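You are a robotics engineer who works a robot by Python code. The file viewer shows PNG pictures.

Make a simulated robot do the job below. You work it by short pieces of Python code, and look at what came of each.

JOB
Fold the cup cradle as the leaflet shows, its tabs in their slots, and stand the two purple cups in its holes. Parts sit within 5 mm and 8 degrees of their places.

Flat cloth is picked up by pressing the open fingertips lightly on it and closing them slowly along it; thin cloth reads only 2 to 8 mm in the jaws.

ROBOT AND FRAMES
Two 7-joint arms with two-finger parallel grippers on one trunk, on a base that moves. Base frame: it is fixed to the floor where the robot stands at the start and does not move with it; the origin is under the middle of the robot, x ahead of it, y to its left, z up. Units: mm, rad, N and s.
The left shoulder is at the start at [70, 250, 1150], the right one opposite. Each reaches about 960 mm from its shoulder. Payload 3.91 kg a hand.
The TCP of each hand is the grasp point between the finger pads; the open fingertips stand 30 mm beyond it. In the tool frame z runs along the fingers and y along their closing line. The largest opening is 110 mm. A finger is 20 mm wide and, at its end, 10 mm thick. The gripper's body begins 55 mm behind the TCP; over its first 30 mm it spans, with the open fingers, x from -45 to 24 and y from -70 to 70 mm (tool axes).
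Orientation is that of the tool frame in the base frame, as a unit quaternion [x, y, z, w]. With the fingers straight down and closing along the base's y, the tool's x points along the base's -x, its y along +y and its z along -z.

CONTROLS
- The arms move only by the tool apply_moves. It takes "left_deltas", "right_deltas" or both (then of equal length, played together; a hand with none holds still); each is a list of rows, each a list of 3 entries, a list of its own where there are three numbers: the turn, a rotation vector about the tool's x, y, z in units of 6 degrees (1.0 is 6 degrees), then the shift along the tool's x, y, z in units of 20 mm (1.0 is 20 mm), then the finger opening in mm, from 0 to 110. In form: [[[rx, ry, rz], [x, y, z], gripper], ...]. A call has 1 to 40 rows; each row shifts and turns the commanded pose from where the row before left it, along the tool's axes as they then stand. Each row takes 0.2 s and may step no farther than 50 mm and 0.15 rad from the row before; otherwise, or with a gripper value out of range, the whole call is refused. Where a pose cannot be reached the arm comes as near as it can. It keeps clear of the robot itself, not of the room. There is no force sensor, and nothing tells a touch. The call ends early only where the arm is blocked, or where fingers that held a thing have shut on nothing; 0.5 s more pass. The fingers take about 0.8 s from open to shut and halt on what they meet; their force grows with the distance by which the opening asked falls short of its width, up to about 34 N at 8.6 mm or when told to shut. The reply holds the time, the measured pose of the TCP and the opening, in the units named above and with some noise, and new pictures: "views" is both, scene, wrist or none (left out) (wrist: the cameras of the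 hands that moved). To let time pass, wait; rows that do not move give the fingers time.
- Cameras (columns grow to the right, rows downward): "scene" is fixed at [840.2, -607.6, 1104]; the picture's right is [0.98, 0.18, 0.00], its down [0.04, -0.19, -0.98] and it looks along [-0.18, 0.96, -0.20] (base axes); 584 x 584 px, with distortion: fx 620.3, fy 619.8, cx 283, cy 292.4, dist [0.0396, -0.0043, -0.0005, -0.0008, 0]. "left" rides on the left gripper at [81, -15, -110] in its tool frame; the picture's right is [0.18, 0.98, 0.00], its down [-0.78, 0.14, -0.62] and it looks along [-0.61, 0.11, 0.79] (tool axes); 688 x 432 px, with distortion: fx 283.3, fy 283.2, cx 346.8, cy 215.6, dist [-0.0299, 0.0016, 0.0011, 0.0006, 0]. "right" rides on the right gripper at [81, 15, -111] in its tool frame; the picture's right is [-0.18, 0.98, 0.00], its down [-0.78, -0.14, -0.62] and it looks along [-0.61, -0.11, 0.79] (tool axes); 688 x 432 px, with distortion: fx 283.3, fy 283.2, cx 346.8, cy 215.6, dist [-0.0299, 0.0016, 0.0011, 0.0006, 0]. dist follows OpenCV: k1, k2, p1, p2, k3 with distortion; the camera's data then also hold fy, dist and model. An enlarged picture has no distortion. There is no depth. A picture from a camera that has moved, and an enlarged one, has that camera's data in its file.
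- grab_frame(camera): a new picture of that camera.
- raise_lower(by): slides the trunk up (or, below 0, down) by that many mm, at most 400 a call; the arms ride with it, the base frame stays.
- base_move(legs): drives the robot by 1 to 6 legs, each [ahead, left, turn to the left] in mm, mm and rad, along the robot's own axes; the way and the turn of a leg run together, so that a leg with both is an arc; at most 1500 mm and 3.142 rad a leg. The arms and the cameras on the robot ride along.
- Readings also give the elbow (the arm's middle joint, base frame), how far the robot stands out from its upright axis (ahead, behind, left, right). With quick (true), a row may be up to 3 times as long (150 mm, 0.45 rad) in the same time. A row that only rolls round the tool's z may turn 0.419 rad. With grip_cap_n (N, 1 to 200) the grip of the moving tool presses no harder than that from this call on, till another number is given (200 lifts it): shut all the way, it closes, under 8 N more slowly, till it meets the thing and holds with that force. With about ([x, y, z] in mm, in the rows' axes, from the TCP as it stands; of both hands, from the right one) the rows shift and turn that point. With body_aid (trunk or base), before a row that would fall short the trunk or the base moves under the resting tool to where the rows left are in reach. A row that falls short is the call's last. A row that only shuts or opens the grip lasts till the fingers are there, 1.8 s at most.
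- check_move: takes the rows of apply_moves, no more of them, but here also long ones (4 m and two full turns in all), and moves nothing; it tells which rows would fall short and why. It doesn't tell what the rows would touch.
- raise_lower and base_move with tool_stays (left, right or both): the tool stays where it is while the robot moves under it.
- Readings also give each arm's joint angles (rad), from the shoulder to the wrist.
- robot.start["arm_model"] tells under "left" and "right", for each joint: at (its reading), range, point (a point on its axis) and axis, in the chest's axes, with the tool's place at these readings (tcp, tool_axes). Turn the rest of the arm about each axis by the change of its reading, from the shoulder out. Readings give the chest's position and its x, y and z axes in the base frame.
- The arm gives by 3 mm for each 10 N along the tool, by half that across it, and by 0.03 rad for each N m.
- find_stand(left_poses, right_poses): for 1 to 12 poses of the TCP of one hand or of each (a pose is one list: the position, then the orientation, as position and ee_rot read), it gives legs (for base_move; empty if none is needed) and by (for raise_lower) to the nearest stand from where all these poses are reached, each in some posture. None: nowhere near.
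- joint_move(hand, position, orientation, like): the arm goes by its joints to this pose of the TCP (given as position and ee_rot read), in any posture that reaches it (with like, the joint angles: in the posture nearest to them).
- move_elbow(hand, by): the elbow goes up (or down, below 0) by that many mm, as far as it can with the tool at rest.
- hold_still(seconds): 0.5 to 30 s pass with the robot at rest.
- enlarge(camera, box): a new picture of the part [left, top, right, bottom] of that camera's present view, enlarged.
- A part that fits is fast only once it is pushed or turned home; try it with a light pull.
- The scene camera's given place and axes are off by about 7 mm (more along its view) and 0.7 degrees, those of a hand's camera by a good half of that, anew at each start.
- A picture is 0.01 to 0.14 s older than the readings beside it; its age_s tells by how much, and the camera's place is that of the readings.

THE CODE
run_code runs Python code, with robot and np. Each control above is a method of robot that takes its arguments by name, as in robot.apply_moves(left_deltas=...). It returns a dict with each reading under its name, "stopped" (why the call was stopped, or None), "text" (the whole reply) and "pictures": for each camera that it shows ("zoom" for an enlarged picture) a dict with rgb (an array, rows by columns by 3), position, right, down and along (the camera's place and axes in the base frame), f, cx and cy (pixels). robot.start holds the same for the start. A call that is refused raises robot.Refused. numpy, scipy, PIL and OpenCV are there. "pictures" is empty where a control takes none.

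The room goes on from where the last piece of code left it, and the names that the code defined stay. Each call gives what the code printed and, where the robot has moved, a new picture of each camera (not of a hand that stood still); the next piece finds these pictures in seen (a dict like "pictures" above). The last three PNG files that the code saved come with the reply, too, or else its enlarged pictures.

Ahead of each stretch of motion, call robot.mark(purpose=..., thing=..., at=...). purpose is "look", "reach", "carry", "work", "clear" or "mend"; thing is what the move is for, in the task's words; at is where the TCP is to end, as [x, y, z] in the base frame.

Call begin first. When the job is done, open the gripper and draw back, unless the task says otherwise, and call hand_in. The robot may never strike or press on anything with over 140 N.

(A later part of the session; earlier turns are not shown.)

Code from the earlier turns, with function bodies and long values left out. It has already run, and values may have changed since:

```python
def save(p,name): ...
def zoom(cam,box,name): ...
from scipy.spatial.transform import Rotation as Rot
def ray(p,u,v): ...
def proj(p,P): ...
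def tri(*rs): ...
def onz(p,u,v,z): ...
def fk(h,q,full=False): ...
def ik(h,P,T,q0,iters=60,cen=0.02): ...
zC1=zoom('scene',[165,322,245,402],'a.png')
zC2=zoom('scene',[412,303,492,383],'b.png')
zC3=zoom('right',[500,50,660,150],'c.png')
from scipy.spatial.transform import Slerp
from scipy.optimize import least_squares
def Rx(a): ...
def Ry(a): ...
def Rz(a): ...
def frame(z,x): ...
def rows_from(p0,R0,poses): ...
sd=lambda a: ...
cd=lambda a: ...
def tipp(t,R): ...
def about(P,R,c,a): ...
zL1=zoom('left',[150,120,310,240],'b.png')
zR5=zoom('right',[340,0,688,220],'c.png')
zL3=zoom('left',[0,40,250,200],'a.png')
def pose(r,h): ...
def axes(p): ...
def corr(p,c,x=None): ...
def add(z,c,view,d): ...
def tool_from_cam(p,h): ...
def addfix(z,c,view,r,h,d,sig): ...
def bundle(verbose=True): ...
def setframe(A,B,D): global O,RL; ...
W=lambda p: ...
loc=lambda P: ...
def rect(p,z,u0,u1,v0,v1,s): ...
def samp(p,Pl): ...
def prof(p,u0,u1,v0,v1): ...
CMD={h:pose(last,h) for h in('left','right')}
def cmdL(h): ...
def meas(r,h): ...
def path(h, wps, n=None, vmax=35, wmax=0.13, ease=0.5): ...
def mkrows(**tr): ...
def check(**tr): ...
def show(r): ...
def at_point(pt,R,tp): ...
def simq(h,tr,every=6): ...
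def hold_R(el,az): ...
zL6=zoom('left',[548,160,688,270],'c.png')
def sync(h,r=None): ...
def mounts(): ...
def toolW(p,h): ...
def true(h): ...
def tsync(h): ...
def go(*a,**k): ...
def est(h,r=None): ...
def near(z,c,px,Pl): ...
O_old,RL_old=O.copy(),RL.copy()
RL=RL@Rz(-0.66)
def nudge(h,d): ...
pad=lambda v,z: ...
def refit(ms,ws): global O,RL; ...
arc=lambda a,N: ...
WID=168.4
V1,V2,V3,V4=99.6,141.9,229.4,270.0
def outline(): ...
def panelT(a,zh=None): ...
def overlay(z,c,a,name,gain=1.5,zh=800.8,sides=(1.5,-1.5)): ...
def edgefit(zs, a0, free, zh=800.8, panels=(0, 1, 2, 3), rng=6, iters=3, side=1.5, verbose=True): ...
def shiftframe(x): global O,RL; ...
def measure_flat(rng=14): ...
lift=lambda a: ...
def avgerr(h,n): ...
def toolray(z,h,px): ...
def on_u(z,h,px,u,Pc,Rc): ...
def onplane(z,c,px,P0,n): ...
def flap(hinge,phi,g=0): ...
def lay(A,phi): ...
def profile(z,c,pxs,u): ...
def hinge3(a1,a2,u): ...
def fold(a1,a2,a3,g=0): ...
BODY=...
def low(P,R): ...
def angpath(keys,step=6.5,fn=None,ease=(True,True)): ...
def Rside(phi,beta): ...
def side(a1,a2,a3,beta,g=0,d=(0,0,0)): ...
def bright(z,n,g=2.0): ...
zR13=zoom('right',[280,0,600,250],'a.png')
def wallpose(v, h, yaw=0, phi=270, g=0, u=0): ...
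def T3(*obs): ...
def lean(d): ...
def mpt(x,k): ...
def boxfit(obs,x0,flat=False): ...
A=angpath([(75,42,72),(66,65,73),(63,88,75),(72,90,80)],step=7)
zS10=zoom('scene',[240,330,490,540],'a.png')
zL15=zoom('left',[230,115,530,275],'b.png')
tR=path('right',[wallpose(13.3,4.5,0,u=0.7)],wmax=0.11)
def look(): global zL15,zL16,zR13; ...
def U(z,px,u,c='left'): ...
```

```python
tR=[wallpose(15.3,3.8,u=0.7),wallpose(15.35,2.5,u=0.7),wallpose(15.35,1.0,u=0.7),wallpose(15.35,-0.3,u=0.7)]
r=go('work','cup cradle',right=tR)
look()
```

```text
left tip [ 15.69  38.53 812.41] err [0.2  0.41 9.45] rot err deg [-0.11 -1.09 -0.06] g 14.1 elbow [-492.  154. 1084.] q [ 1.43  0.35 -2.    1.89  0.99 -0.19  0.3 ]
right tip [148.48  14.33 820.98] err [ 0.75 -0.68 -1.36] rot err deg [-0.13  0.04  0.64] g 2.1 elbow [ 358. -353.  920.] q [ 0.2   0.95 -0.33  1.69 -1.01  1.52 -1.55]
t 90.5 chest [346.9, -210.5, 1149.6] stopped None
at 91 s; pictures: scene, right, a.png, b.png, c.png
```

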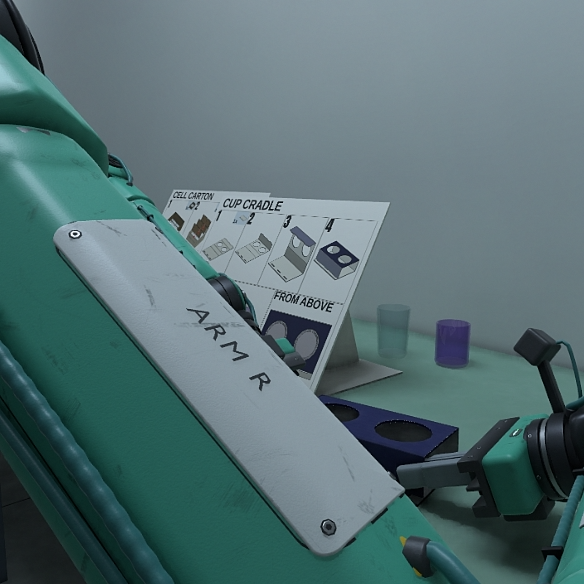

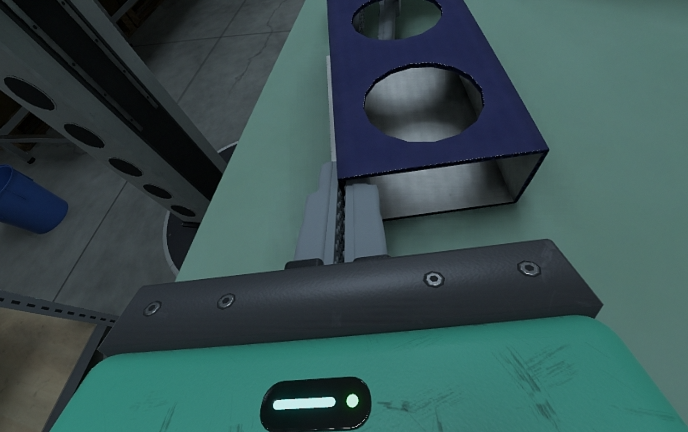

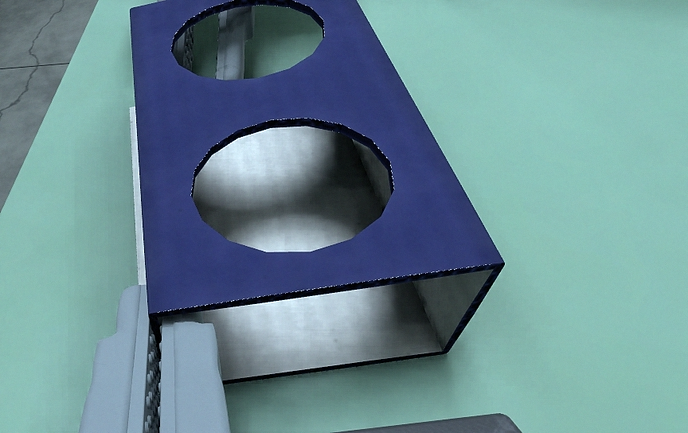

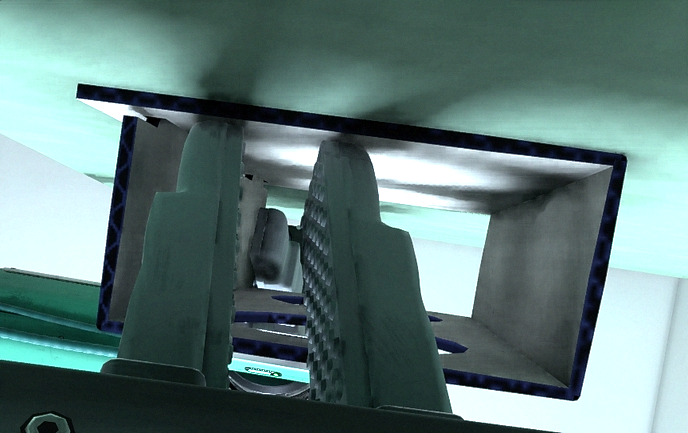

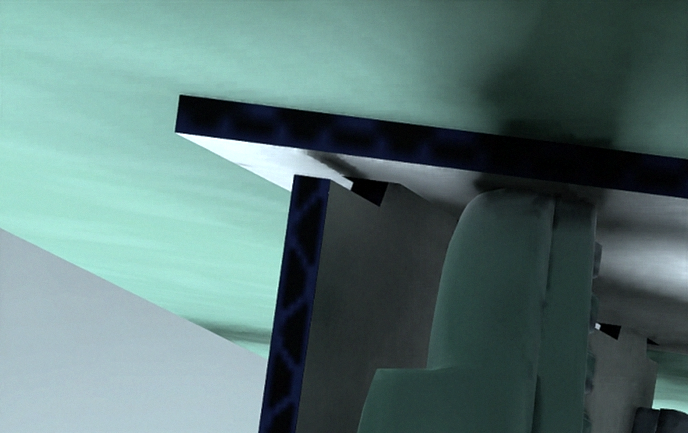

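```python
print(U(zL16,(294,175),0),U(zL16,(330,179),0))
tR=[wallpose(15.5,h,u=0.7) for h in(-1.8,-3.5,-5,-5.3)]
r=go('work','cup cradle',right=tR)
look()
```

```text
[  0.    10.49 804.91] [  0.    13.26 804.85]
left tip [ 15.47  38.35 812.42] err [-0.02  0.22  9.46] rot err deg [-0.09 -1.1  -0.05] g 14.1 elbow [-492.  155. 1087.] q [ 1.43  0.35 -2.01  1.89  0.99 -0.19  0.3 ]
right tip [148.3   14.95 819.51] err [ 0.58 -0.37  2.14] rot err deg [0.44 0.08 0.55] g 2.1 elbow [ 359. -357.  919.] q [ 0.2   0.95 -0.33  1.69 -1.02  1.51 -1.56]
t 91.4 chest [347.4, -209.8, 1149.0] stopped None
at 91 s; pictures: scene, a.png, b.png, c.png
```

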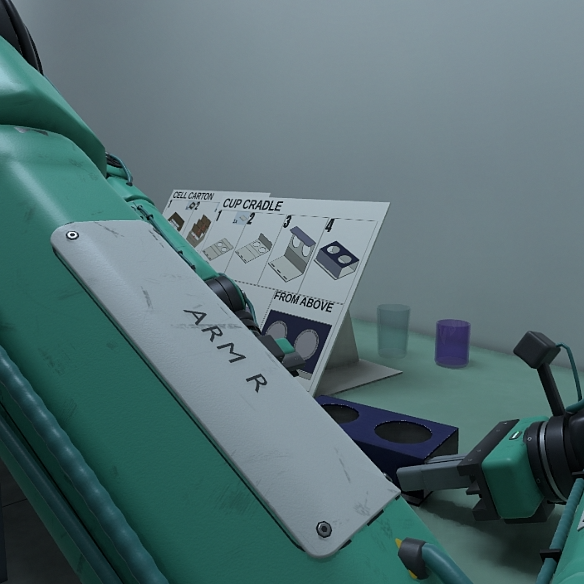

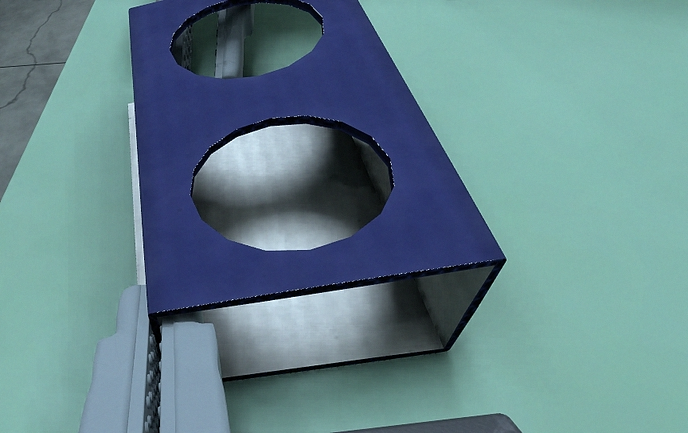

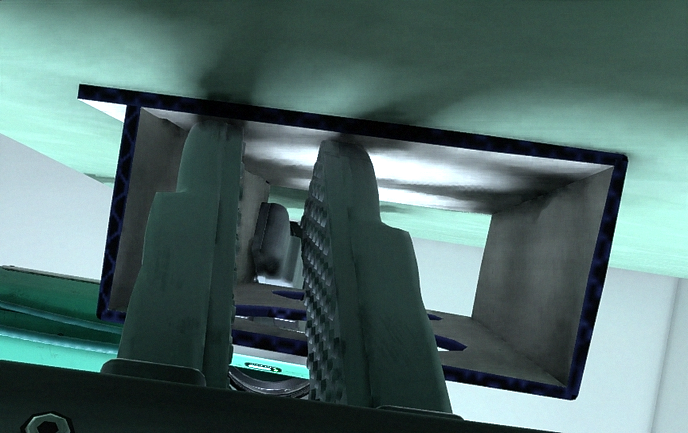

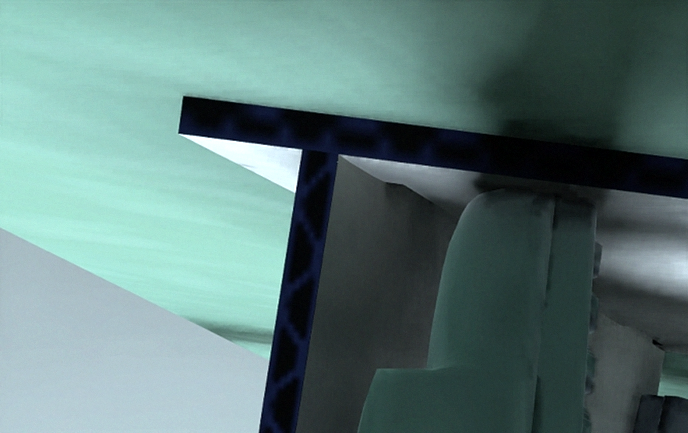

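```python
tR=[wallpose(15.5,h,u=0.7) for h in(-3.5,-1.8,-0.8)]
r=go('work','cup cradle',right=tR)
look()
```

```text
left tip [ 15.59  38.39 812.36] err [0.11 0.3  9.41] rot err deg [-0.15 -1.07 -0.09] g 14.2 elbow [-493.  156. 1086.] q [ 1.43  0.35 -2.01  1.9   0.99 -0.19  0.3 ]
right tip [149.3   15.   821.03] err [ 1.59 -0.2  -0.84] rot err deg [-0.    0.08  0.61] g 2.1 elbow [ 359. -356.  920.] q [ 0.2   0.95 -0.33  1.69 -1.01  1.51 -1.55]
t 92.4 chest [349.2, -210.0, 1149.0] stopped None
at 92 s; pictures: scene, a.png, b.png, c.png
```

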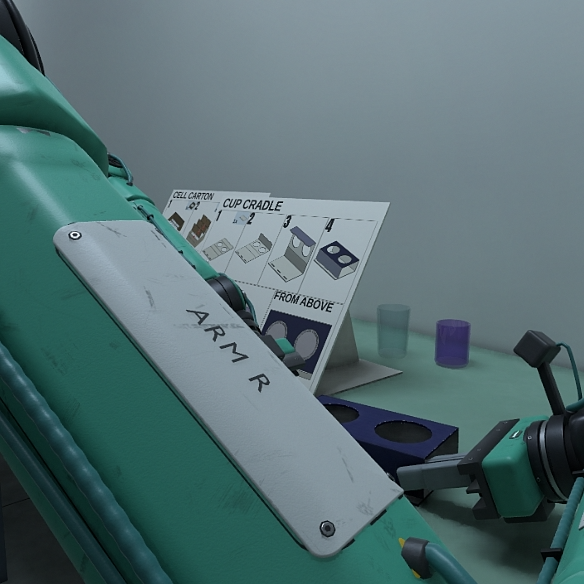

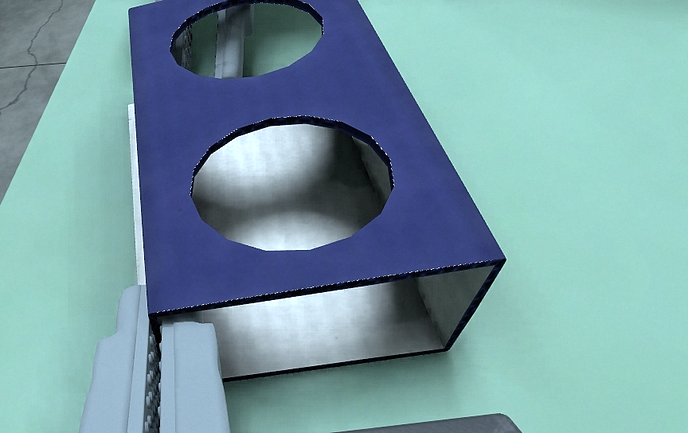

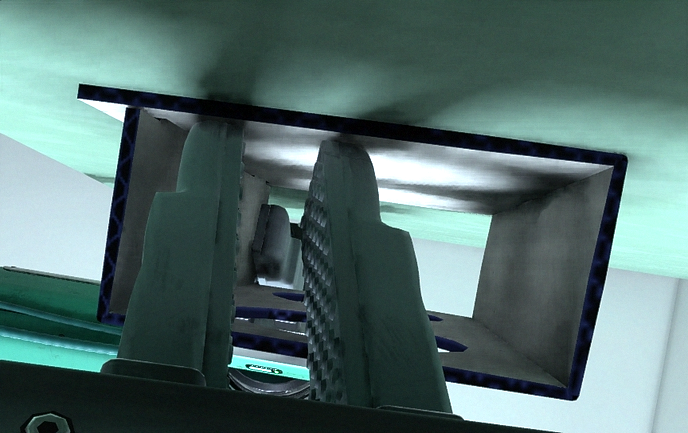

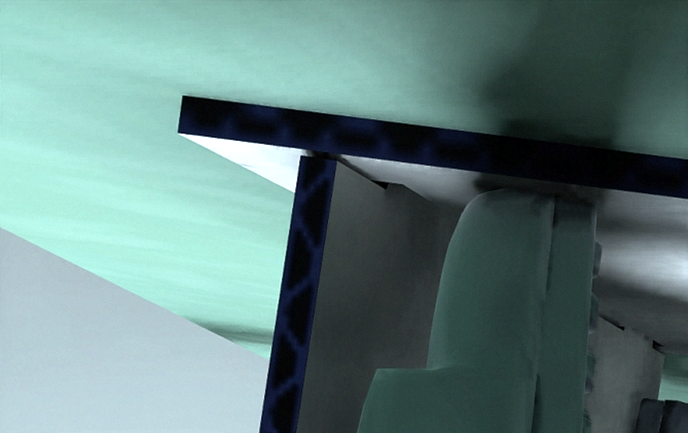

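```python
tR=[wallpose(15.5,-2.4,u=0.7),wallpose(15.5,-2.8,u=0.7),wallpose(15.5,-2.8,u=0.7,g=24)]
r=go('clear','cup cradle',right=tR)
look()
```

```text
left tip [ 15.86  38.53 812.46] err [0.38 0.43 9.5 ] rot err deg [-0.13 -1.07 -0.09] g 14.1 elbow [-493.  156. 1086.] q [ 1.43  0.35 -2.01  1.9   0.99 -0.19  0.3 ]
right tip [147.73  15.3  818.76] err [ 0.03 -0.18 -1.14] rot err deg [-0.04  0.15  0.02] g 24.4 elbow [ 358. -358.  922.] q [ 0.19  0.95 -0.33  1.69 -1.01  1.51 -1.56]
t 93.3 chest [349.6, -210.0, 1149.0] stopped None
at 93 s; pictures: scene, right, a.png, b.png, c.png
```

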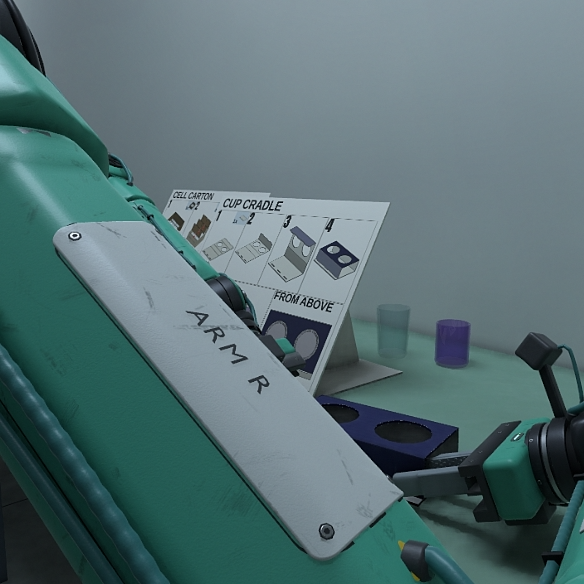

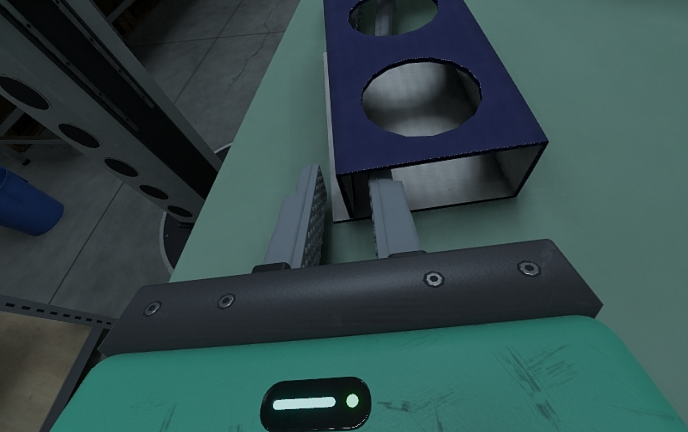

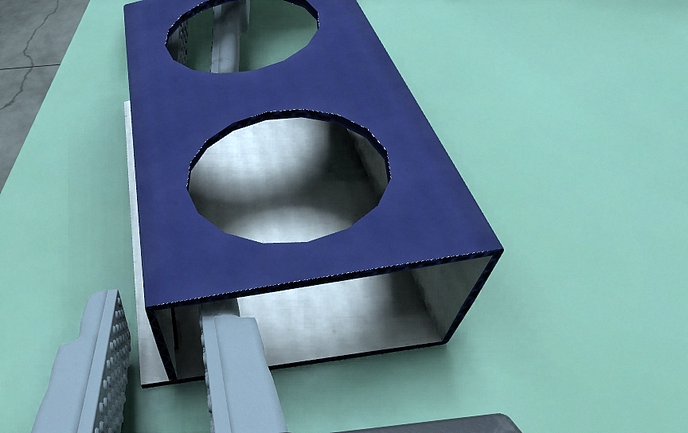

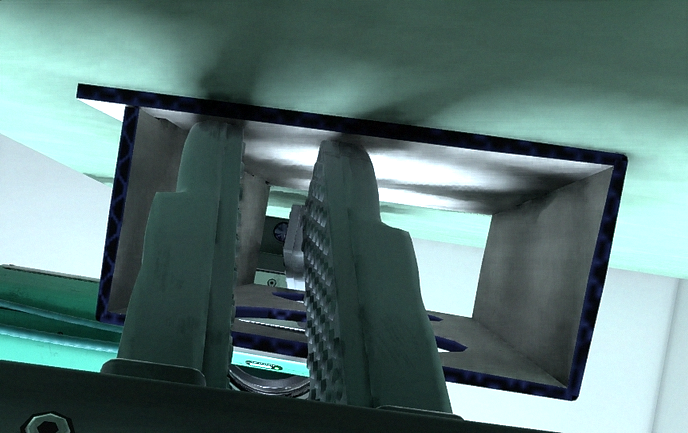

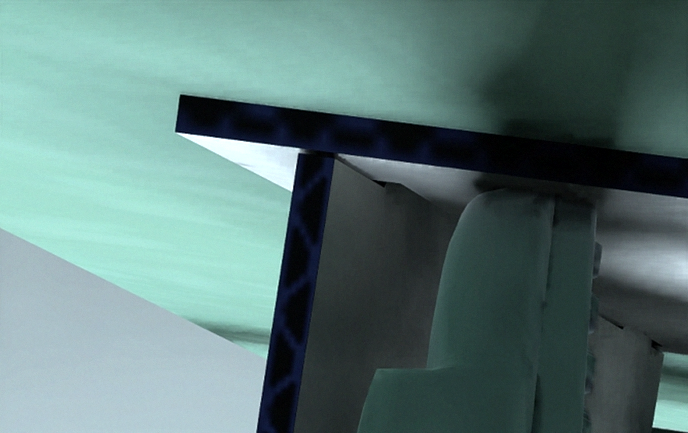

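```python
def rimfit(obs,x0,fix=None):
    def f(y):
        r=[]
        for z,c,pts in obs:
            p=corr(z,c);a=np.radians(np.arange(0,360,0.5));C=np.c_[y[0]+y[3]*np.cos(a),y[1]+y[3]*np.sin(a),np.full(len(a),y[2])];px=proj(p,W(C));t=np.roll(px,-1,0)-px;t/=np.linalg.norm(t,axis=1)[:,None]
            sc=np.linalg.norm(W(y[:3])-p['position'])/z['f']
            for q in pts:
                i=np.linalg.norm(px-q,axis=1).argmin();d=np.array(q)-px[i];r.append((d[0]*t[i,1]-d[1]*t[i,0])*sc)
        return np.r_[r,[] if fix is None else (y[2:]-fix)*[2,5]]
    s=least_squares(f,x0,diff_step=1e-4);print(s.x,'res',np.abs(s.fun).max().round(2));return s.x
o1=[(zC1,'scene',[(150,141),(424,129),(298,99),(265,172)]),(zC3,'right',[(481,195),(266,273),(425,137),(325,333)]),(zR5,'right',[(327,85),(223,122),(287,43),(260,159)]),(zL3,'left',[(473,120),(591,165),(513,82),(552,201)]),(zL1,'left',[(496,148),(632,160),(551,94),(577,214)])]
o2=[(zC2,'scene',[(177,141),(430,156),(285,118),(320,179)]),(zL6,'left',[(303,351),(645,357),(480,373)])]
g1=loc(tri(*[ray(corr(z,c),*np.mean(p,0)) for z,c,p in o1])[0]);g2=loc(tri(*[ray(corr(z,c),*np.mean(p[:2],0)) for z,c,p in o2])[0]);print(g1,g2)
K1=rimfit(o1,np.r_[g1,27]);K2=rimfit(o2,np.r_[g2,27],fix=K1[2:])
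TAB=lambda P:(W(P)-O_old)@RL_old;FT=lambda P:loc(O_old+np.asarray(P,float)@RL_old.T)
YT=np.degrees(np.arctan2(*(RL.T@RL_old)[1::-1,0]));print('table frame',TAB(K1[:3]),TAB(K2[:3]),YT,'box centre',TAB([84,50,0]))
LEAF=np.array([FT([u,v,z]) for u in np.arange(-490,-60,12.0).tolist()+[-66] for v,z in zip(np.linspace(143,299,25),np.linspace(800,1067,25))])
def hullpts(P,R,g,h):
    s=1 if h=='right' else -1;B=BODY*[1,s,1]
    F=np.array([[x,y*(g/2+t),z] for x in(-10,10) for y in(-1,1) for t,z in((0,30),(10,30),(15,0),(15,-55))])
    cam=np.array([[81+a,s*15+b,-111+c] for a in(-12,8,28) for b in(-16,0,16) for c in(-34,-10,10) if (a,c)!=(28,-34)])
    return P+np.r_[B[:12],cam]@R.T,P+F@R.T,P-190*R[:,2]
def clear(h,tr,K):
    out=[]
    for P,R,g in tr:
        B,F,w=hullpts(P,R,g,h);dc=lambda Q:np.maximum(np.hypot(Q[:,0]-K[0],Q[:,1]-K[1])-K[3],Q[:,2]-K[2]).min()
        out.append((round(dc(B)),round(dc(F)),round(min(np.linalg.norm(np.r_[B,F][:,None]-LEAF,axis=2).min(),np.linalg.norm(w-LEAF,axis=1).min()-60))))
    print(h,'cup-body, cup-finger, leaflet',out)
Pl,Rl=cmdL('left');eL=Pl+Rl@[10,0,30];eL[2]=803.4;dL=np.array([cd(YT),sd(YT),0])
def lw(el,back,up,g=14): R=hold_R(el,YT);return (at_point(eL-back*dL+[0,0,up],R,[10,0,30]),R,g)
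RK1=frame([0,0,-1],-dL);PK1=tipp([K1[0],K1[1],K1[2]-18],RK1)
tL=[lw(35,0,-4),lw(35.5,0,1),lw(38,4,3),lw(43,11,5),lw(50,21,10),lw(58,33,20),lw(66,52,45,40),lw(74,85,75,76),lw(82,130,95,76),lw(88,180,100,76),(PK1+[8,-2,44],RK1,76),(PK1+[0,0,34],RK1,76)]
clear('left',tL,K1)
def cupR(az): return frame([cd(65)*cd(az),cd(65)*sd(az),-sd(65)],[0,0,1])
def cupP(c,R): return np.array(c,float)-[0,0,8]-21*R[:,2]
RK2=cupR(140+YT);PK2=cupP(K2[:3],RK2)
Pr,Rr=cmdL('right');sl=Slerp([0,1],Rot.from_matrix([Rr,RK2]))
tR=[(Pr+[8,0,1],Rr,24),(Pr+[24,0,6],Rr,24)]
_c=CMD['right'];CMD['right']=(W(tR[-1][0]),RL@Rr)
tR+=path('right',[(Pr+[45,15,45],sl(0.12).as_matrix(),76),(Pr+[40,160,100],sl(0.55).as_matrix(),76),(PK2-75*RK2[:,2]+[0,-10,10],RK2,76),(PK2-38*RK2[:,2],RK2,76)],vmax=42,wmax=0.14)
CMD['right']=_c
clear('right',tR+[(PK2,RK2,76)],K2)
check(left=tL+[(PK1,RK1,76)],right=tR+[(PK2,RK2,76)]);simq('right',tR+[(PK2,RK2,76)],5);simq('left',tL,5)
```

```text
[-226.71  131.2   867.52] [ 21.54 452.71 866.71]
[-226.04  132.09  867.41   27.01] res 1.42
[ 23.04 448.69 867.65  27.02] res 0.92
table frame [-219.57   74.13  867.41] [-49.11 439.13 867.65] -13.15954372165796 box centre [101.02  64.79   0.  ]
left cup-body, cup-finger, leaflet [(44, 154, 57), (45, 155, 59), (43, 153, 61), (41, 151, 65), (40, 148, 71), (37, 146, 80), (60, 137, 96), (103, 116, 90), (113, 90, 99), (120, 44, 102), (111, 26, 65), (101, 16, 60)]
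right cup-body, cup-finger, leaflet [(393, 404, 249), (401, 409, 264), (404, 384, 261), (404, 379, 273), (385, 356, 269), (356, 322, 261), (316, 287, 245), (277, 259, 225), (239, 228, 203), (208, 190, 173), (185, 147, 142), (141, 103, 114), (143, 64, 77), (116, 56, 56), (119, 57, 50), (92, 30, 65), (76, 17, 63), (50, 11, 60)]
left_deltas 18 max step 80.7 0.14
right_deltas 18 max step 47.7 0.132
every row is in reach
    4 [ 0.36  1.05 -0.36  1.71 -1.06  1.43 -1.27] 0.0 [ 389. -339.  965.]
    9 [ 0.96  0.74 -0.72  1.46 -1.61  1.41 -0.64] 0.0 [ 343. -156.  987.]
    14 [ 1.29  0.26 -1.    0.97 -1.96  1.39 -0.29] 0.0 [ 202.   -2. 1052.]
    17 [ 1.27  0.13 -1.05  0.7  -1.96  1.23 -0.42] 0.0 [ 152.   15. 1040.]
    4 [ 1.68  0.24 -2.14  1.92  1.28 -0.33  0.26] 0.0 [-445.  157. 1183.]
    9 [ 2.05  0.29 -2.16  2.05  1.84 -0.96 -0.04] 0.0 [-475.  120. 1320.]
    11 [ 2.01  0.47 -2.23  2.03  1.77 -1.01 -0.2 ] 0.0 [-543.  121. 1296.]
at 93 s; pictures: scene
```

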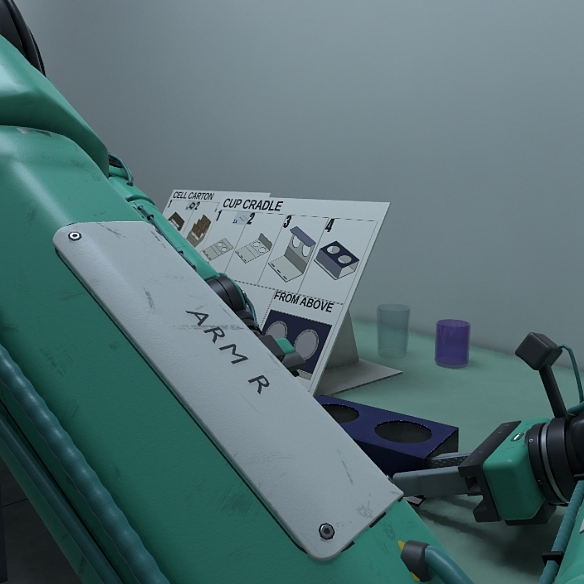

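```python
tR=[(Pr+[5,0,0.5],Rr,24),(Pr+[16,0,3],Rr,24),(Pr+[30,0,8],Rr,24)]
_c=CMD['right'];CMD['right']=(W(tR[-1][0]),RL@Rr)
tR+=path('right',[(Pr+[52,18,45],sl(0.12).as_matrix(),76),(Pr+[40,160,100],sl(0.55).as_matrix(),76),(PK2-75*RK2[:,2]+[0,-10,10],RK2,76),(PK2-38*RK2[:,2],RK2,76)],vmax=42,wmax=0.14)
CMD['right']=_c
tL=[lw(35,0,-4),lw(35.5,0,1),lw(38,4,3),lw(43,11,5),lw(50,21,10),lw(58,33,20),lw(66,52,42,40),lw(74,82,68,76),lw(81,120,85,76),lw(86,160,91,76),lw(89,200,91,76),(PK1+[22,-3,41],RK1,76),(PK1+[5,-1,37],RK1,76),(PK1+[0,0,34],RK1,76)]
if check(left=tL,right=tR): r=go('reach','purple cups',left=tL,right=tR)
zK1=zoom('left',[220,60,480,240],'a.png');zK2=zoom('right',[220,60,480,240],'b.png');zS10=zoom('scene',[250,360,480,540],'c.png')
bright(zK1,'a.png');bright(zK2,'b.png');bright(zS10,'c.png')
```

```text
left_deltas 18 max step 54.3 0.14
right_deltas 18 max step 46.9 0.133
every row is in reach
Traceback (most recent call last):
  File "code81", line 6, in <module>
    if check(left=tL,right=tR): r=go('reach','purple cups',left=tL,right=tR)
                                  ~~^^^^^^^^^^^^^^^^^^^^^^^^^^^^^^^^^^^^^^^^
  File "code29", line 5, in go
    r=_go(*a,**k,quiet=True)
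  File "code20", line 34, in go
    r=robot.apply_moves(**a,**kw);last=r
Refused: row 12 steps farther than a row can; nothing moved
at 93 s; pictures: scene
```

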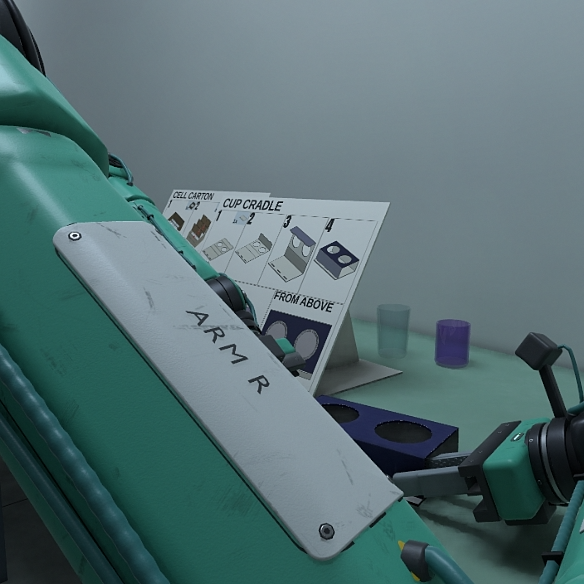

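```python
tL=tL[:7];_c=CMD['left'];CMD['left']=(W(tL[-1][0]),RL@tL[-1][1])
a=lw(79,105,80,76);a=(a[0]+[0,6,0],a[1],76)
tL+=path('left',[a,(PK1+[22,-7,40],RK1,76)],vmax=38,ease=0)+[(PK1+[6,-2,37],RK1,76),(PK1+[0,0,34],RK1,76)]
CMD['left']=_c
clear('left',tL,K1)
if check(left=tL,right=tR): r=go('reach','purple cups',left=tL,right=tR)
zK1=zoom('left',[220,60,480,240],'a.png');zK2=zoom('right',[220,60,480,240],'b.png');zS10=zoom('scene',[250,360,480,540],'c.png')
bright(zK1,'a.png');bright(zK2,'b.png');bright(zS10,'c.png')
```

```text
left cup-body, cup-finger, leaflet [(44, 154, 57), (45, 155, 59), (43, 153, 61), (41, 151, 65), (40, 148, 71), (37, 146, 80), (57, 137, 95), (97, 122, 85), (96, 104, 87), (100, 88, 84), (103, 60, 79), (105, 30, 73), (107, 22, 65), (104, 19, 62), (101, 16, 60)]
left_deltas 18 max step 37.0 0.14
right_deltas 18 max step 46.9 0.133
every row is in reach
left tip [-225.08  133.9   882.46] err [ 0.72  1.78 -0.95] rot err deg [ 0.07 -0.46 -0.06] g 76.3 elbow [-550.  121. 1292.] q [ 2.    0.48 -2.2   2.05  1.75 -1.03 -0.18]
right tip [ 29.6  438.4  884.17] err [-0.76 -0.5  -1.78] rot err deg [ 0.14 -0.09  0.4 ] g 75.9 elbow [ 177.    3. 1029.] q [ 1.23  0.2  -0.94  0.89 -2.04  1.34 -0.36]
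t 98.0 chest [349.5, -206.6, 1148.8] stopped None
at 98 s; pictures: scene, right, left, a.png, b.png, c.png
```

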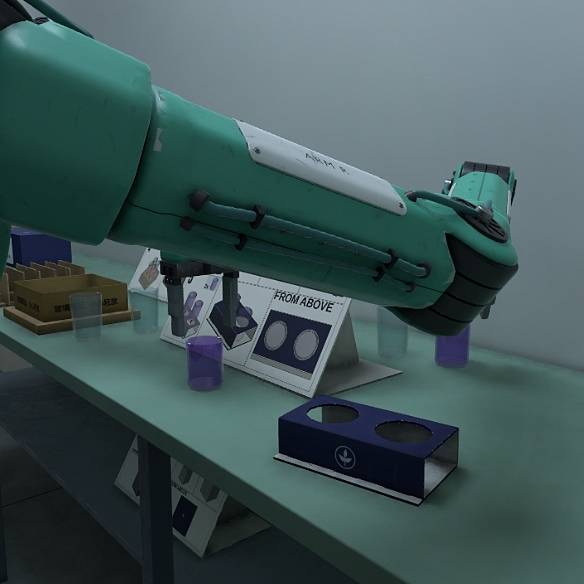

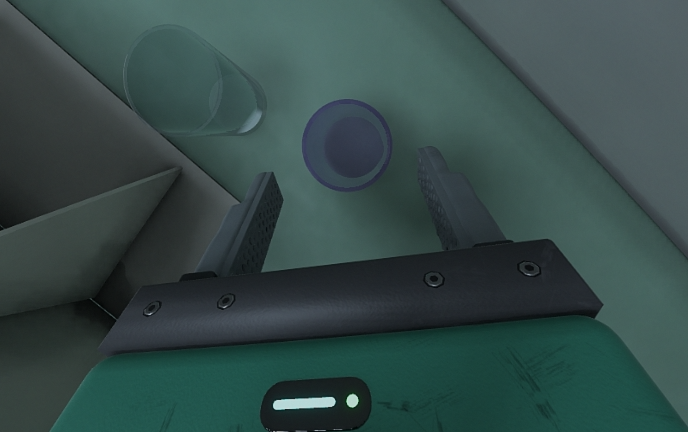

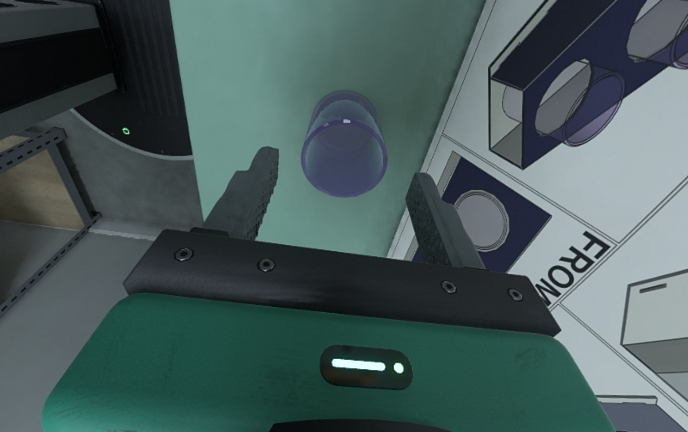

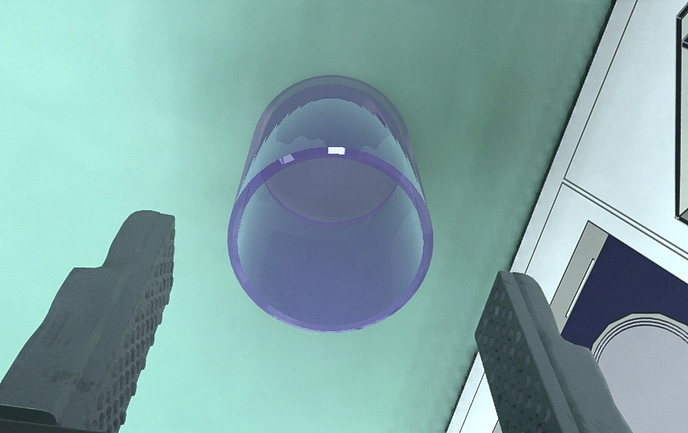

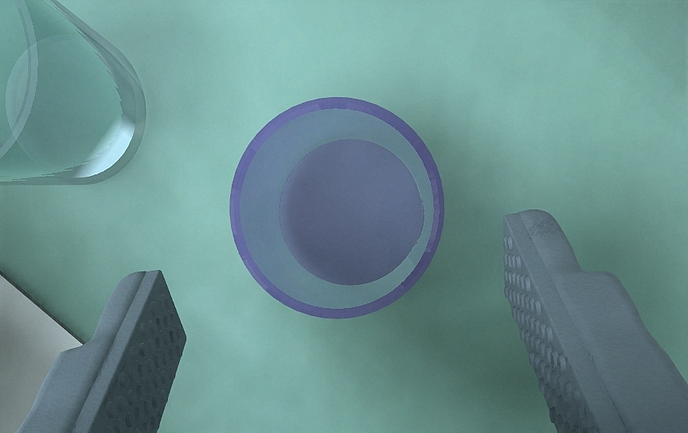

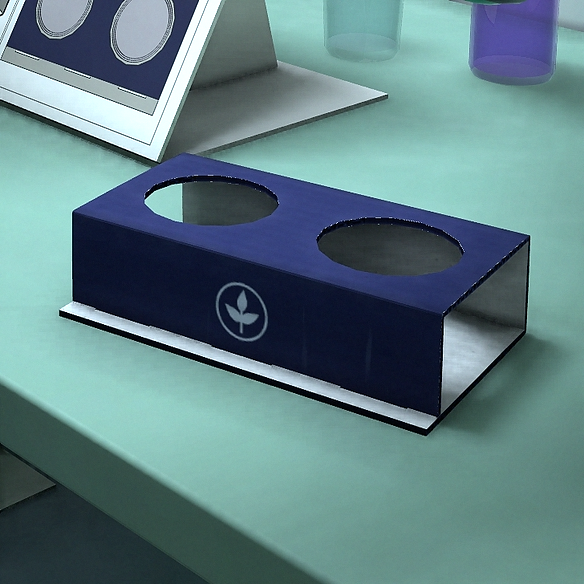

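```python
k1=rimfit([(zK1,'left',[(227.5,238),(433,238),(332,146),(330,332)])],K1,fix=K1[2:])
k2=rimfit([(zK2,'right',[(229.5,210),(444,206),(338,97),(336,319)])],K2,fix=K1[2:])
for h,z,k in(('left',zK1,k1),('right',zK2,k2)):
    P,R=toolW(z,h);t=R.T@(W(k[:3])-P);Pc,Rc=cmdL(h);print(h,'rim in tool',t,'in commanded frame',Pc+Rc@t,avgerr(h,1))
obs=[(zS10,'scene',k,px) for k,px in((('h',3,0),(72,211)),(('h',2,0),(181,152)),(('h',3,WID),(442,312)),(('h',2,WID),(530,235)),(('h',1,WID),(527,333)),((0,WID,0,-1.5),(426,436)),((0,WID,0,1.5),(426,429)),((0,0,0,1.5),(59,310)),((3,0,V4,-1.5),(73,301)),((3,WID,V4,-1.5),(437,417)))]
xb=boxfit(obs,[0,0,0,0,0,0,90,90,90],flat=True)
HO=[mpt(xb,(2,c,185.6,-1.5)) for c in(42.1,126.3)];print(HO)
```

```text
[-227.12  132.92  867.35   26.95] res 0.47
[ 21.21 451.7  867.4   27.  ] res 0.13
left rim in tool [ 1.87 -1.47 45.1 ] in commanded frame [-228.2   131.08  868.32] [ 0.08  1.19 -0.48]
right rim in tool [ 7.09  1.32 51.84] in commanded frame [ 22.06 452.2  869.14] [-0.47 -0.94 -1.5 ]
pos [ 1.02  0.96 -0.  ] rot [-0.  -0.   1.1] folds [92.85 86.94 91.84] offs [0. 0. 0. 0. 0. 0.] max res 3.1
[array([ 42.08,  55.56, 844.71]), array([126.26,  57.17, 844.71])]
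at 98 s; pictures: none, as the robot has not moved
```

```python
PK1=tipp([-228.2,131.1,868.3-18],RK1);PK2=cupP([22.1,452.2,869.1],RK2)
tL=path('left',[(PK1,RK1,70)],n=5)+[(PK1,RK1,0)];tR=path('right',[(PK2,RK2,70)],n=5)+[(PK2,RK2,0)]
if check(left=tL,right=tR): r=go('reach','purple cups',left=tL,right=tR,kw=dict(grip_cap_n=15))
RH1=frame([0,0,-1],[-1,0,0]);PH1=np.array([HO[0][0],HO[0][1]-0.5,PK1[2]+3])
if 50<r['left_grip_width']<56:
    tL=path('left',[(PK1+[4,-3,22],RK1,0),(PK1+[90,-35,66],Slerp([0,1],Rot.from_matrix([RK1,RH1]))(0.4).as_matrix(),0),(PH1+[-35,6,64],RH1,0),(PH1+[0,0,51],RH1,0)],vmax=34)
    clear('left',tL,K2)
    if check(left=tL): r=go('carry','purple cup',left=tL)
zK1=zoom('left',[220,60,480,240],'a.png');zK2=zoom('right',[220,80,480,260],'b.png');zS10=zoom('scene',[270,330,400,460],'c.png')
bright(zK1,'a.png');bright(zK2,'b.png');bright(zS10,'c.png')
```

```text
left_deltas 6 max step 9.0 0.0
right_deltas 6 max step 10.4 0.0
every row is in reach
left tip [-227.67  132.61  850.33] err [0.44 1.52 0.03] rot err deg [-0.02 -0.16 -0.11] g 52.9 elbow [-550.  136. 1256.] q [ 1.9   0.49 -2.18  2.04  1.64 -1.04 -0.14]
right tip [ 19.16 454.87 850.31] err [-0.72 -0.38 -2.62] rot err deg [ 0.03 -0.17  0.08] g 52.9 elbow [ 151.   18. 1029.] q [ 1.23  0.13 -0.96  0.74 -2.05  1.26 -0.41]
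t 101.1 chest [349.6, -206.4, 1149.2] stopped None
left cup-body, cup-finger, leaflet [(308, 360, 81), (307, 359, 91), (302, 354, 103), (296, 348, 113), (291, 343, 117), (289, 340, 118), (288, 339, 120), (289, 340, 126), (292, 342, 129), (298, 346, 137), (301, 350, 143), (303, 352, 146)]
left_deltas 12 max step 35.1 0.028
left hand would fall short: row 12 (row 12: the arm would meet the other arm; short by 9.0 mm and 0.0 rad; the last pose is in reach with the trunk moved by -50.0 mm; with body_aid the robot looks for a place from which the rows are in reach)
at 101 s; pictures: scene, right, left, a.png, b.png, c.png
```

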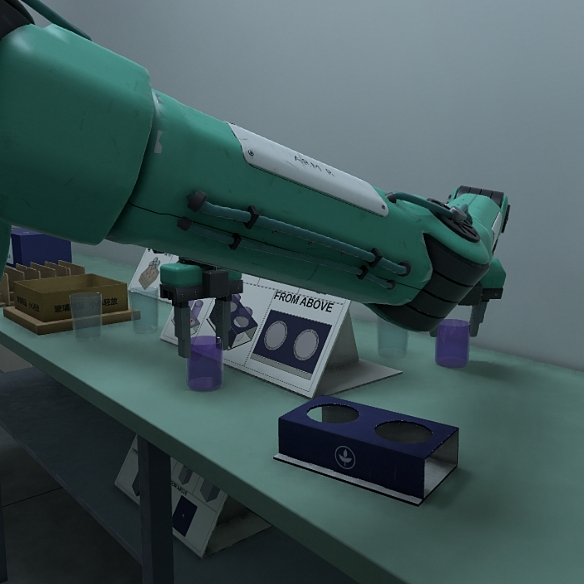

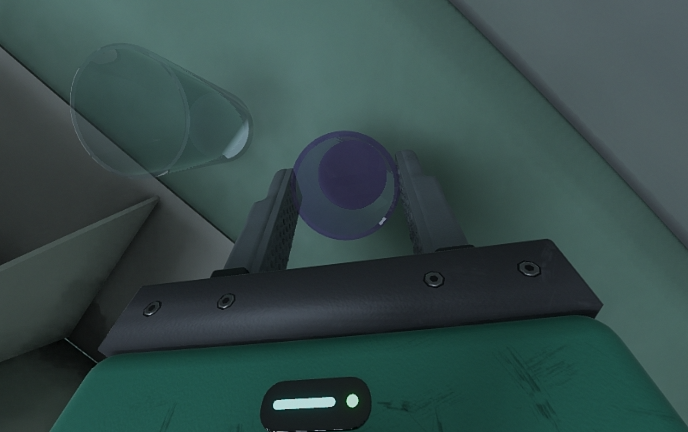

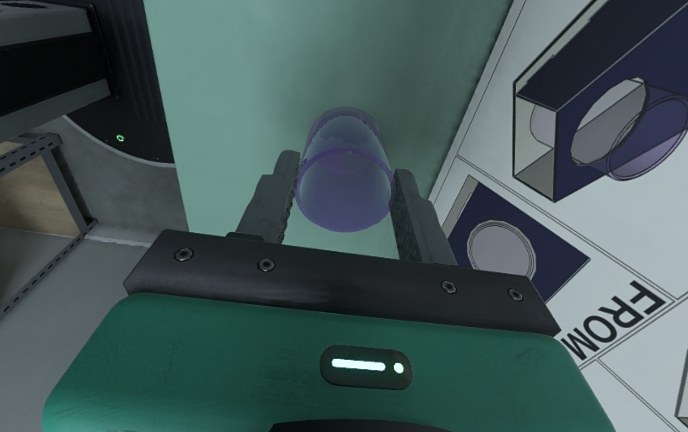

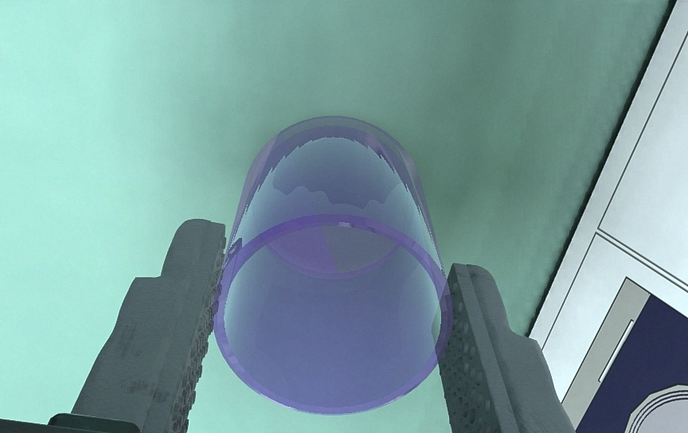

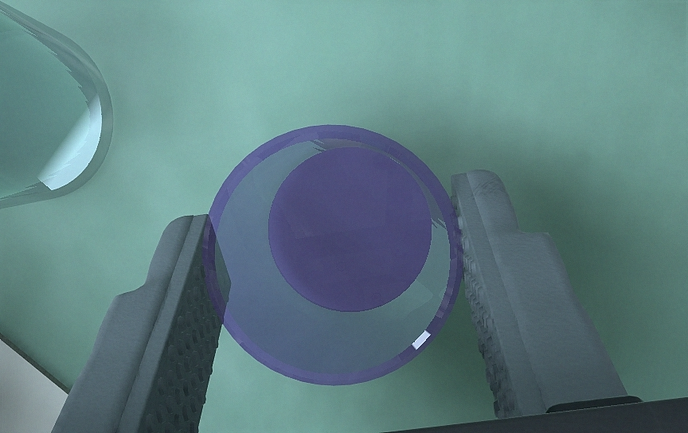

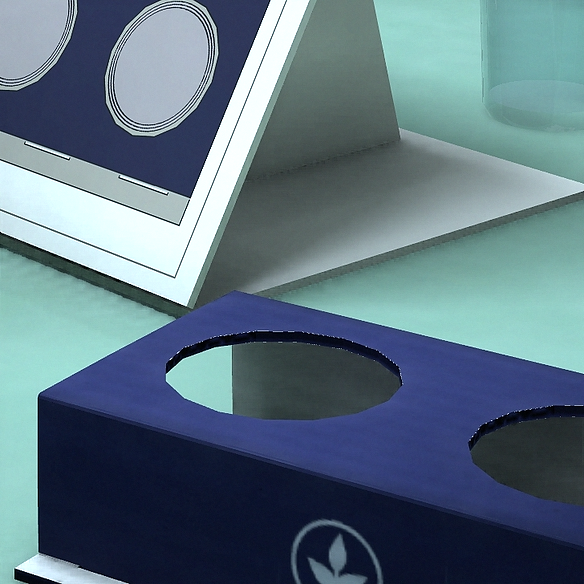

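```python
k1=rimfit([(zK1,'left',[(213,315),(453,315),(334,213),(333,415)])],K1,fix=K1[2:])
k2=rimfit([(zK2,'right',[(204,258),(463,250),(334,125),(332,385)])],k2,fix=K1[2:])
TK={}
for h,z,k in(('left',zK1,k1),('right',zK2,k2)):
    P,R=toolW(z,h);TK[h]=R.T@(W(k[:3])-P);Pc,Rc=cmdL(h);print(h,TK[h],Pc+Rc@TK[h])
RH2=cupR(150);PH2=np.r_[HO[1][:2],0]-RH2@TK['right'];PH2[2]=PK2[2]+3
sl=Slerp([0,1],Rot.from_matrix([RK2,RH2]))
tR=path('right',[(PK2+[3,-2,20],RK2,0),(PK2+[60,-95,66],sl(0.3).as_matrix(),0),(PH2+[0,45,66],RH2,0),(PH2+[0,0,52],RH2,0)],vmax=38)
clear('right',tR,K1)
if check(right=tR+[(PH2,RH2,0)]): r=go('carry','purple cup',right=tR)
zK2=zoom('right',[190,0,510,260],'a.png');zS10=zoom('scene',[330,330,490,520],'b.png')
bright(zK2,'a.png',2.4);bright(zS10,'b.png')
```

```text
[-227.46  132.28  867.38   26.98] res 0.28
[ 21.77 451.58 867.4   27.  ] res 0.14
left [-0.33 -0.27 12.96] [-227.94  130.77  867.34]
right [ 3.4   0.16 12.73] [ 22.48 451.96 870.03]
right cup-body, cup-finger, leaflet [(301, 355, 61), (303, 355, 66), (304, 353, 65), (297, 346, 71), (290, 336, 77), (283, 327, 91), (280, 319, 94), (281, 312, 110), (286, 308, 134), (288, 307, 159), (284, 308, 182), (284, 311, 202), (286, 315, 214), (288, 317, 220)]
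right_deltas 15 max step 52.0 0.04
every row is in reach
left tip [-226.22  131.35  850.3 ] err [ 1.94  0.27 -0.  ] rot err deg [-0.04 -0.07 -0.14] g 52.9 elbow [-551.  138. 1254.] q [ 1.9   0.49 -2.18  2.04  1.65 -1.04 -0.15]
right tip [123.94  58.   906.64] err [ 1.31 -1.1  -1.25] rot err deg [ 0.03 -0.28  0.3 ] g 52.9 elbow [ 402. -287. 1013.] q [ 0.73  1.09 -0.69  2.16 -1.66  1.44 -0.39]
t 104.8 chest [351.0, -207.9, 1149.8] stopped None
at 105 s; pictures: scene, right, a.png, b.png
```

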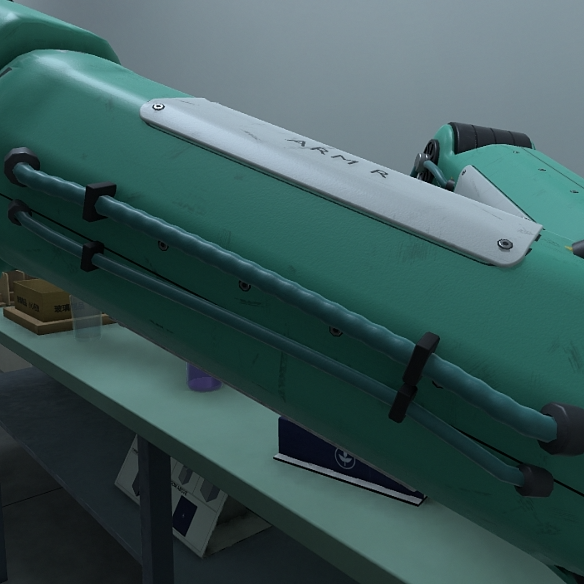

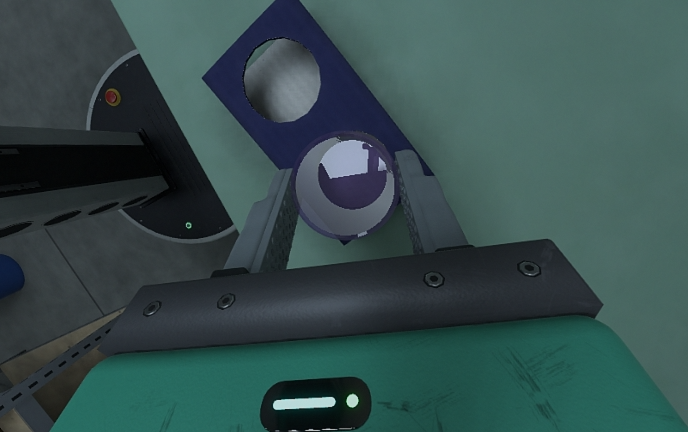

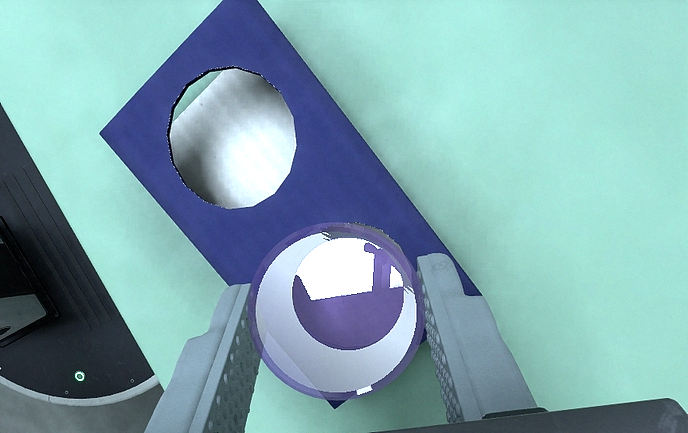

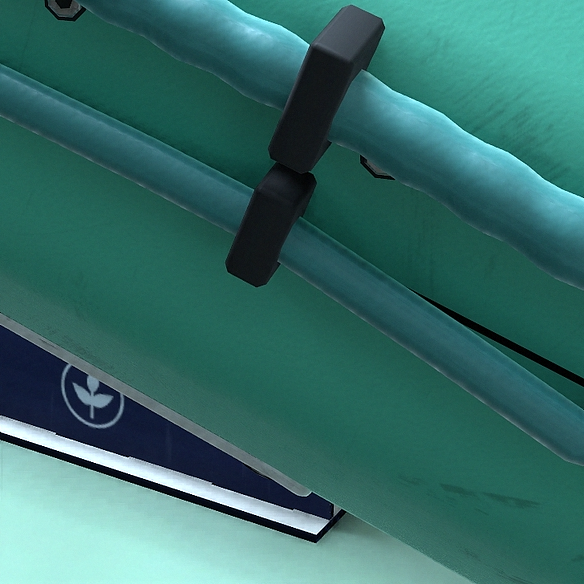

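```python
pz=corr(zK2,'right')
for zt in(844.7,843.7):
    FLp=loc(onz(pz,99,133,zt));FRp=loc(onz(pz,335,409,zt));print(FLp,FRp,np.linalg.norm(FRp-FLp))
FLp=loc(onz(pz,99,133,844.5));FRp=loc(onz(pz,335,409,844.5))
e=(FRp-FLp)/np.linalg.norm(FRp-FLp);nn=np.cross([0,0,1],e);h2=(FLp+FRp)/2+42.1*e+45.1*nn
h1=rimfit([(zK2,'right',[(167,135),(297,141),(228,67),(234,209)])],np.r_[HO[0],29.1],fix=np.array([844.7,29.1]))
kk=rimfit([(zK2,'right',[(246,314),(425,309),(336,222),(336,401)])],[126,57,923,27],fix=np.array([923.6,27]))
print('hole2',h2,h1[:3]+84.2*e,'cup',kk[:3],'yaw',np.degrees(np.arctan2(e[1],e[0])))
```

```text
[  1.04  11.39 844.7 ] [168.41  14.34 844.7 ] 167.39368012441375
[  0.49  11.09 843.7 ] [168.63  14.06 843.7 ] 168.16483265784242
[ 42.31  56.43 844.72  29.13] res 0.35
[127.36  55.67 923.64  27.03] res 0.21
hole2 [125.99  58.64 844.5 ] [126.5   57.91 844.72] cup [127.36  55.67 923.64] yaw 1.0092824137653056
at 105 s; pictures: none, as the robot has not moved
```

```python
Pc,Rc=cmdL('right');d=np.array([-1.1,2.3,0])
tR=[(Pc+d*s-[0,0,z],Rc,0) for s,z in((0.7,2),(1,7),(1,15),(1,26),(1,38),(1,47),(1,51.5),(1,53.5))]
r=go('carry','purple cup',right=tR)
zK2=zoom('right',[190,0,510,260],'a.png');zL17=zoom('left',[220,60,480,260],'b.png');bright(zK2,'a.png',2.4)
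```

```text
left tip [-226.29  131.34  850.41] err [1.87 0.25 0.11] rot err deg [-0.03 -0.08 -0.13] g 52.9 elbow [-551.  138. 1254.] q [ 1.9   0.49 -2.18  2.04  1.65 -1.04 -0.15]
right tip [122.51  61.43 853.36] err [ 0.96  0.06 -1.02] rot err deg [-0.03 -0.31  0.3 ] g 52.9 elbow [ 398. -298.  997.] q [ 0.64  1.08 -0.73  2.13 -1.75  1.35 -0.44]
t 106.7 chest [351.0, -208.0, 1149.8] stopped None
at 107 s; pictures: scene, right, b.png, a.png
```

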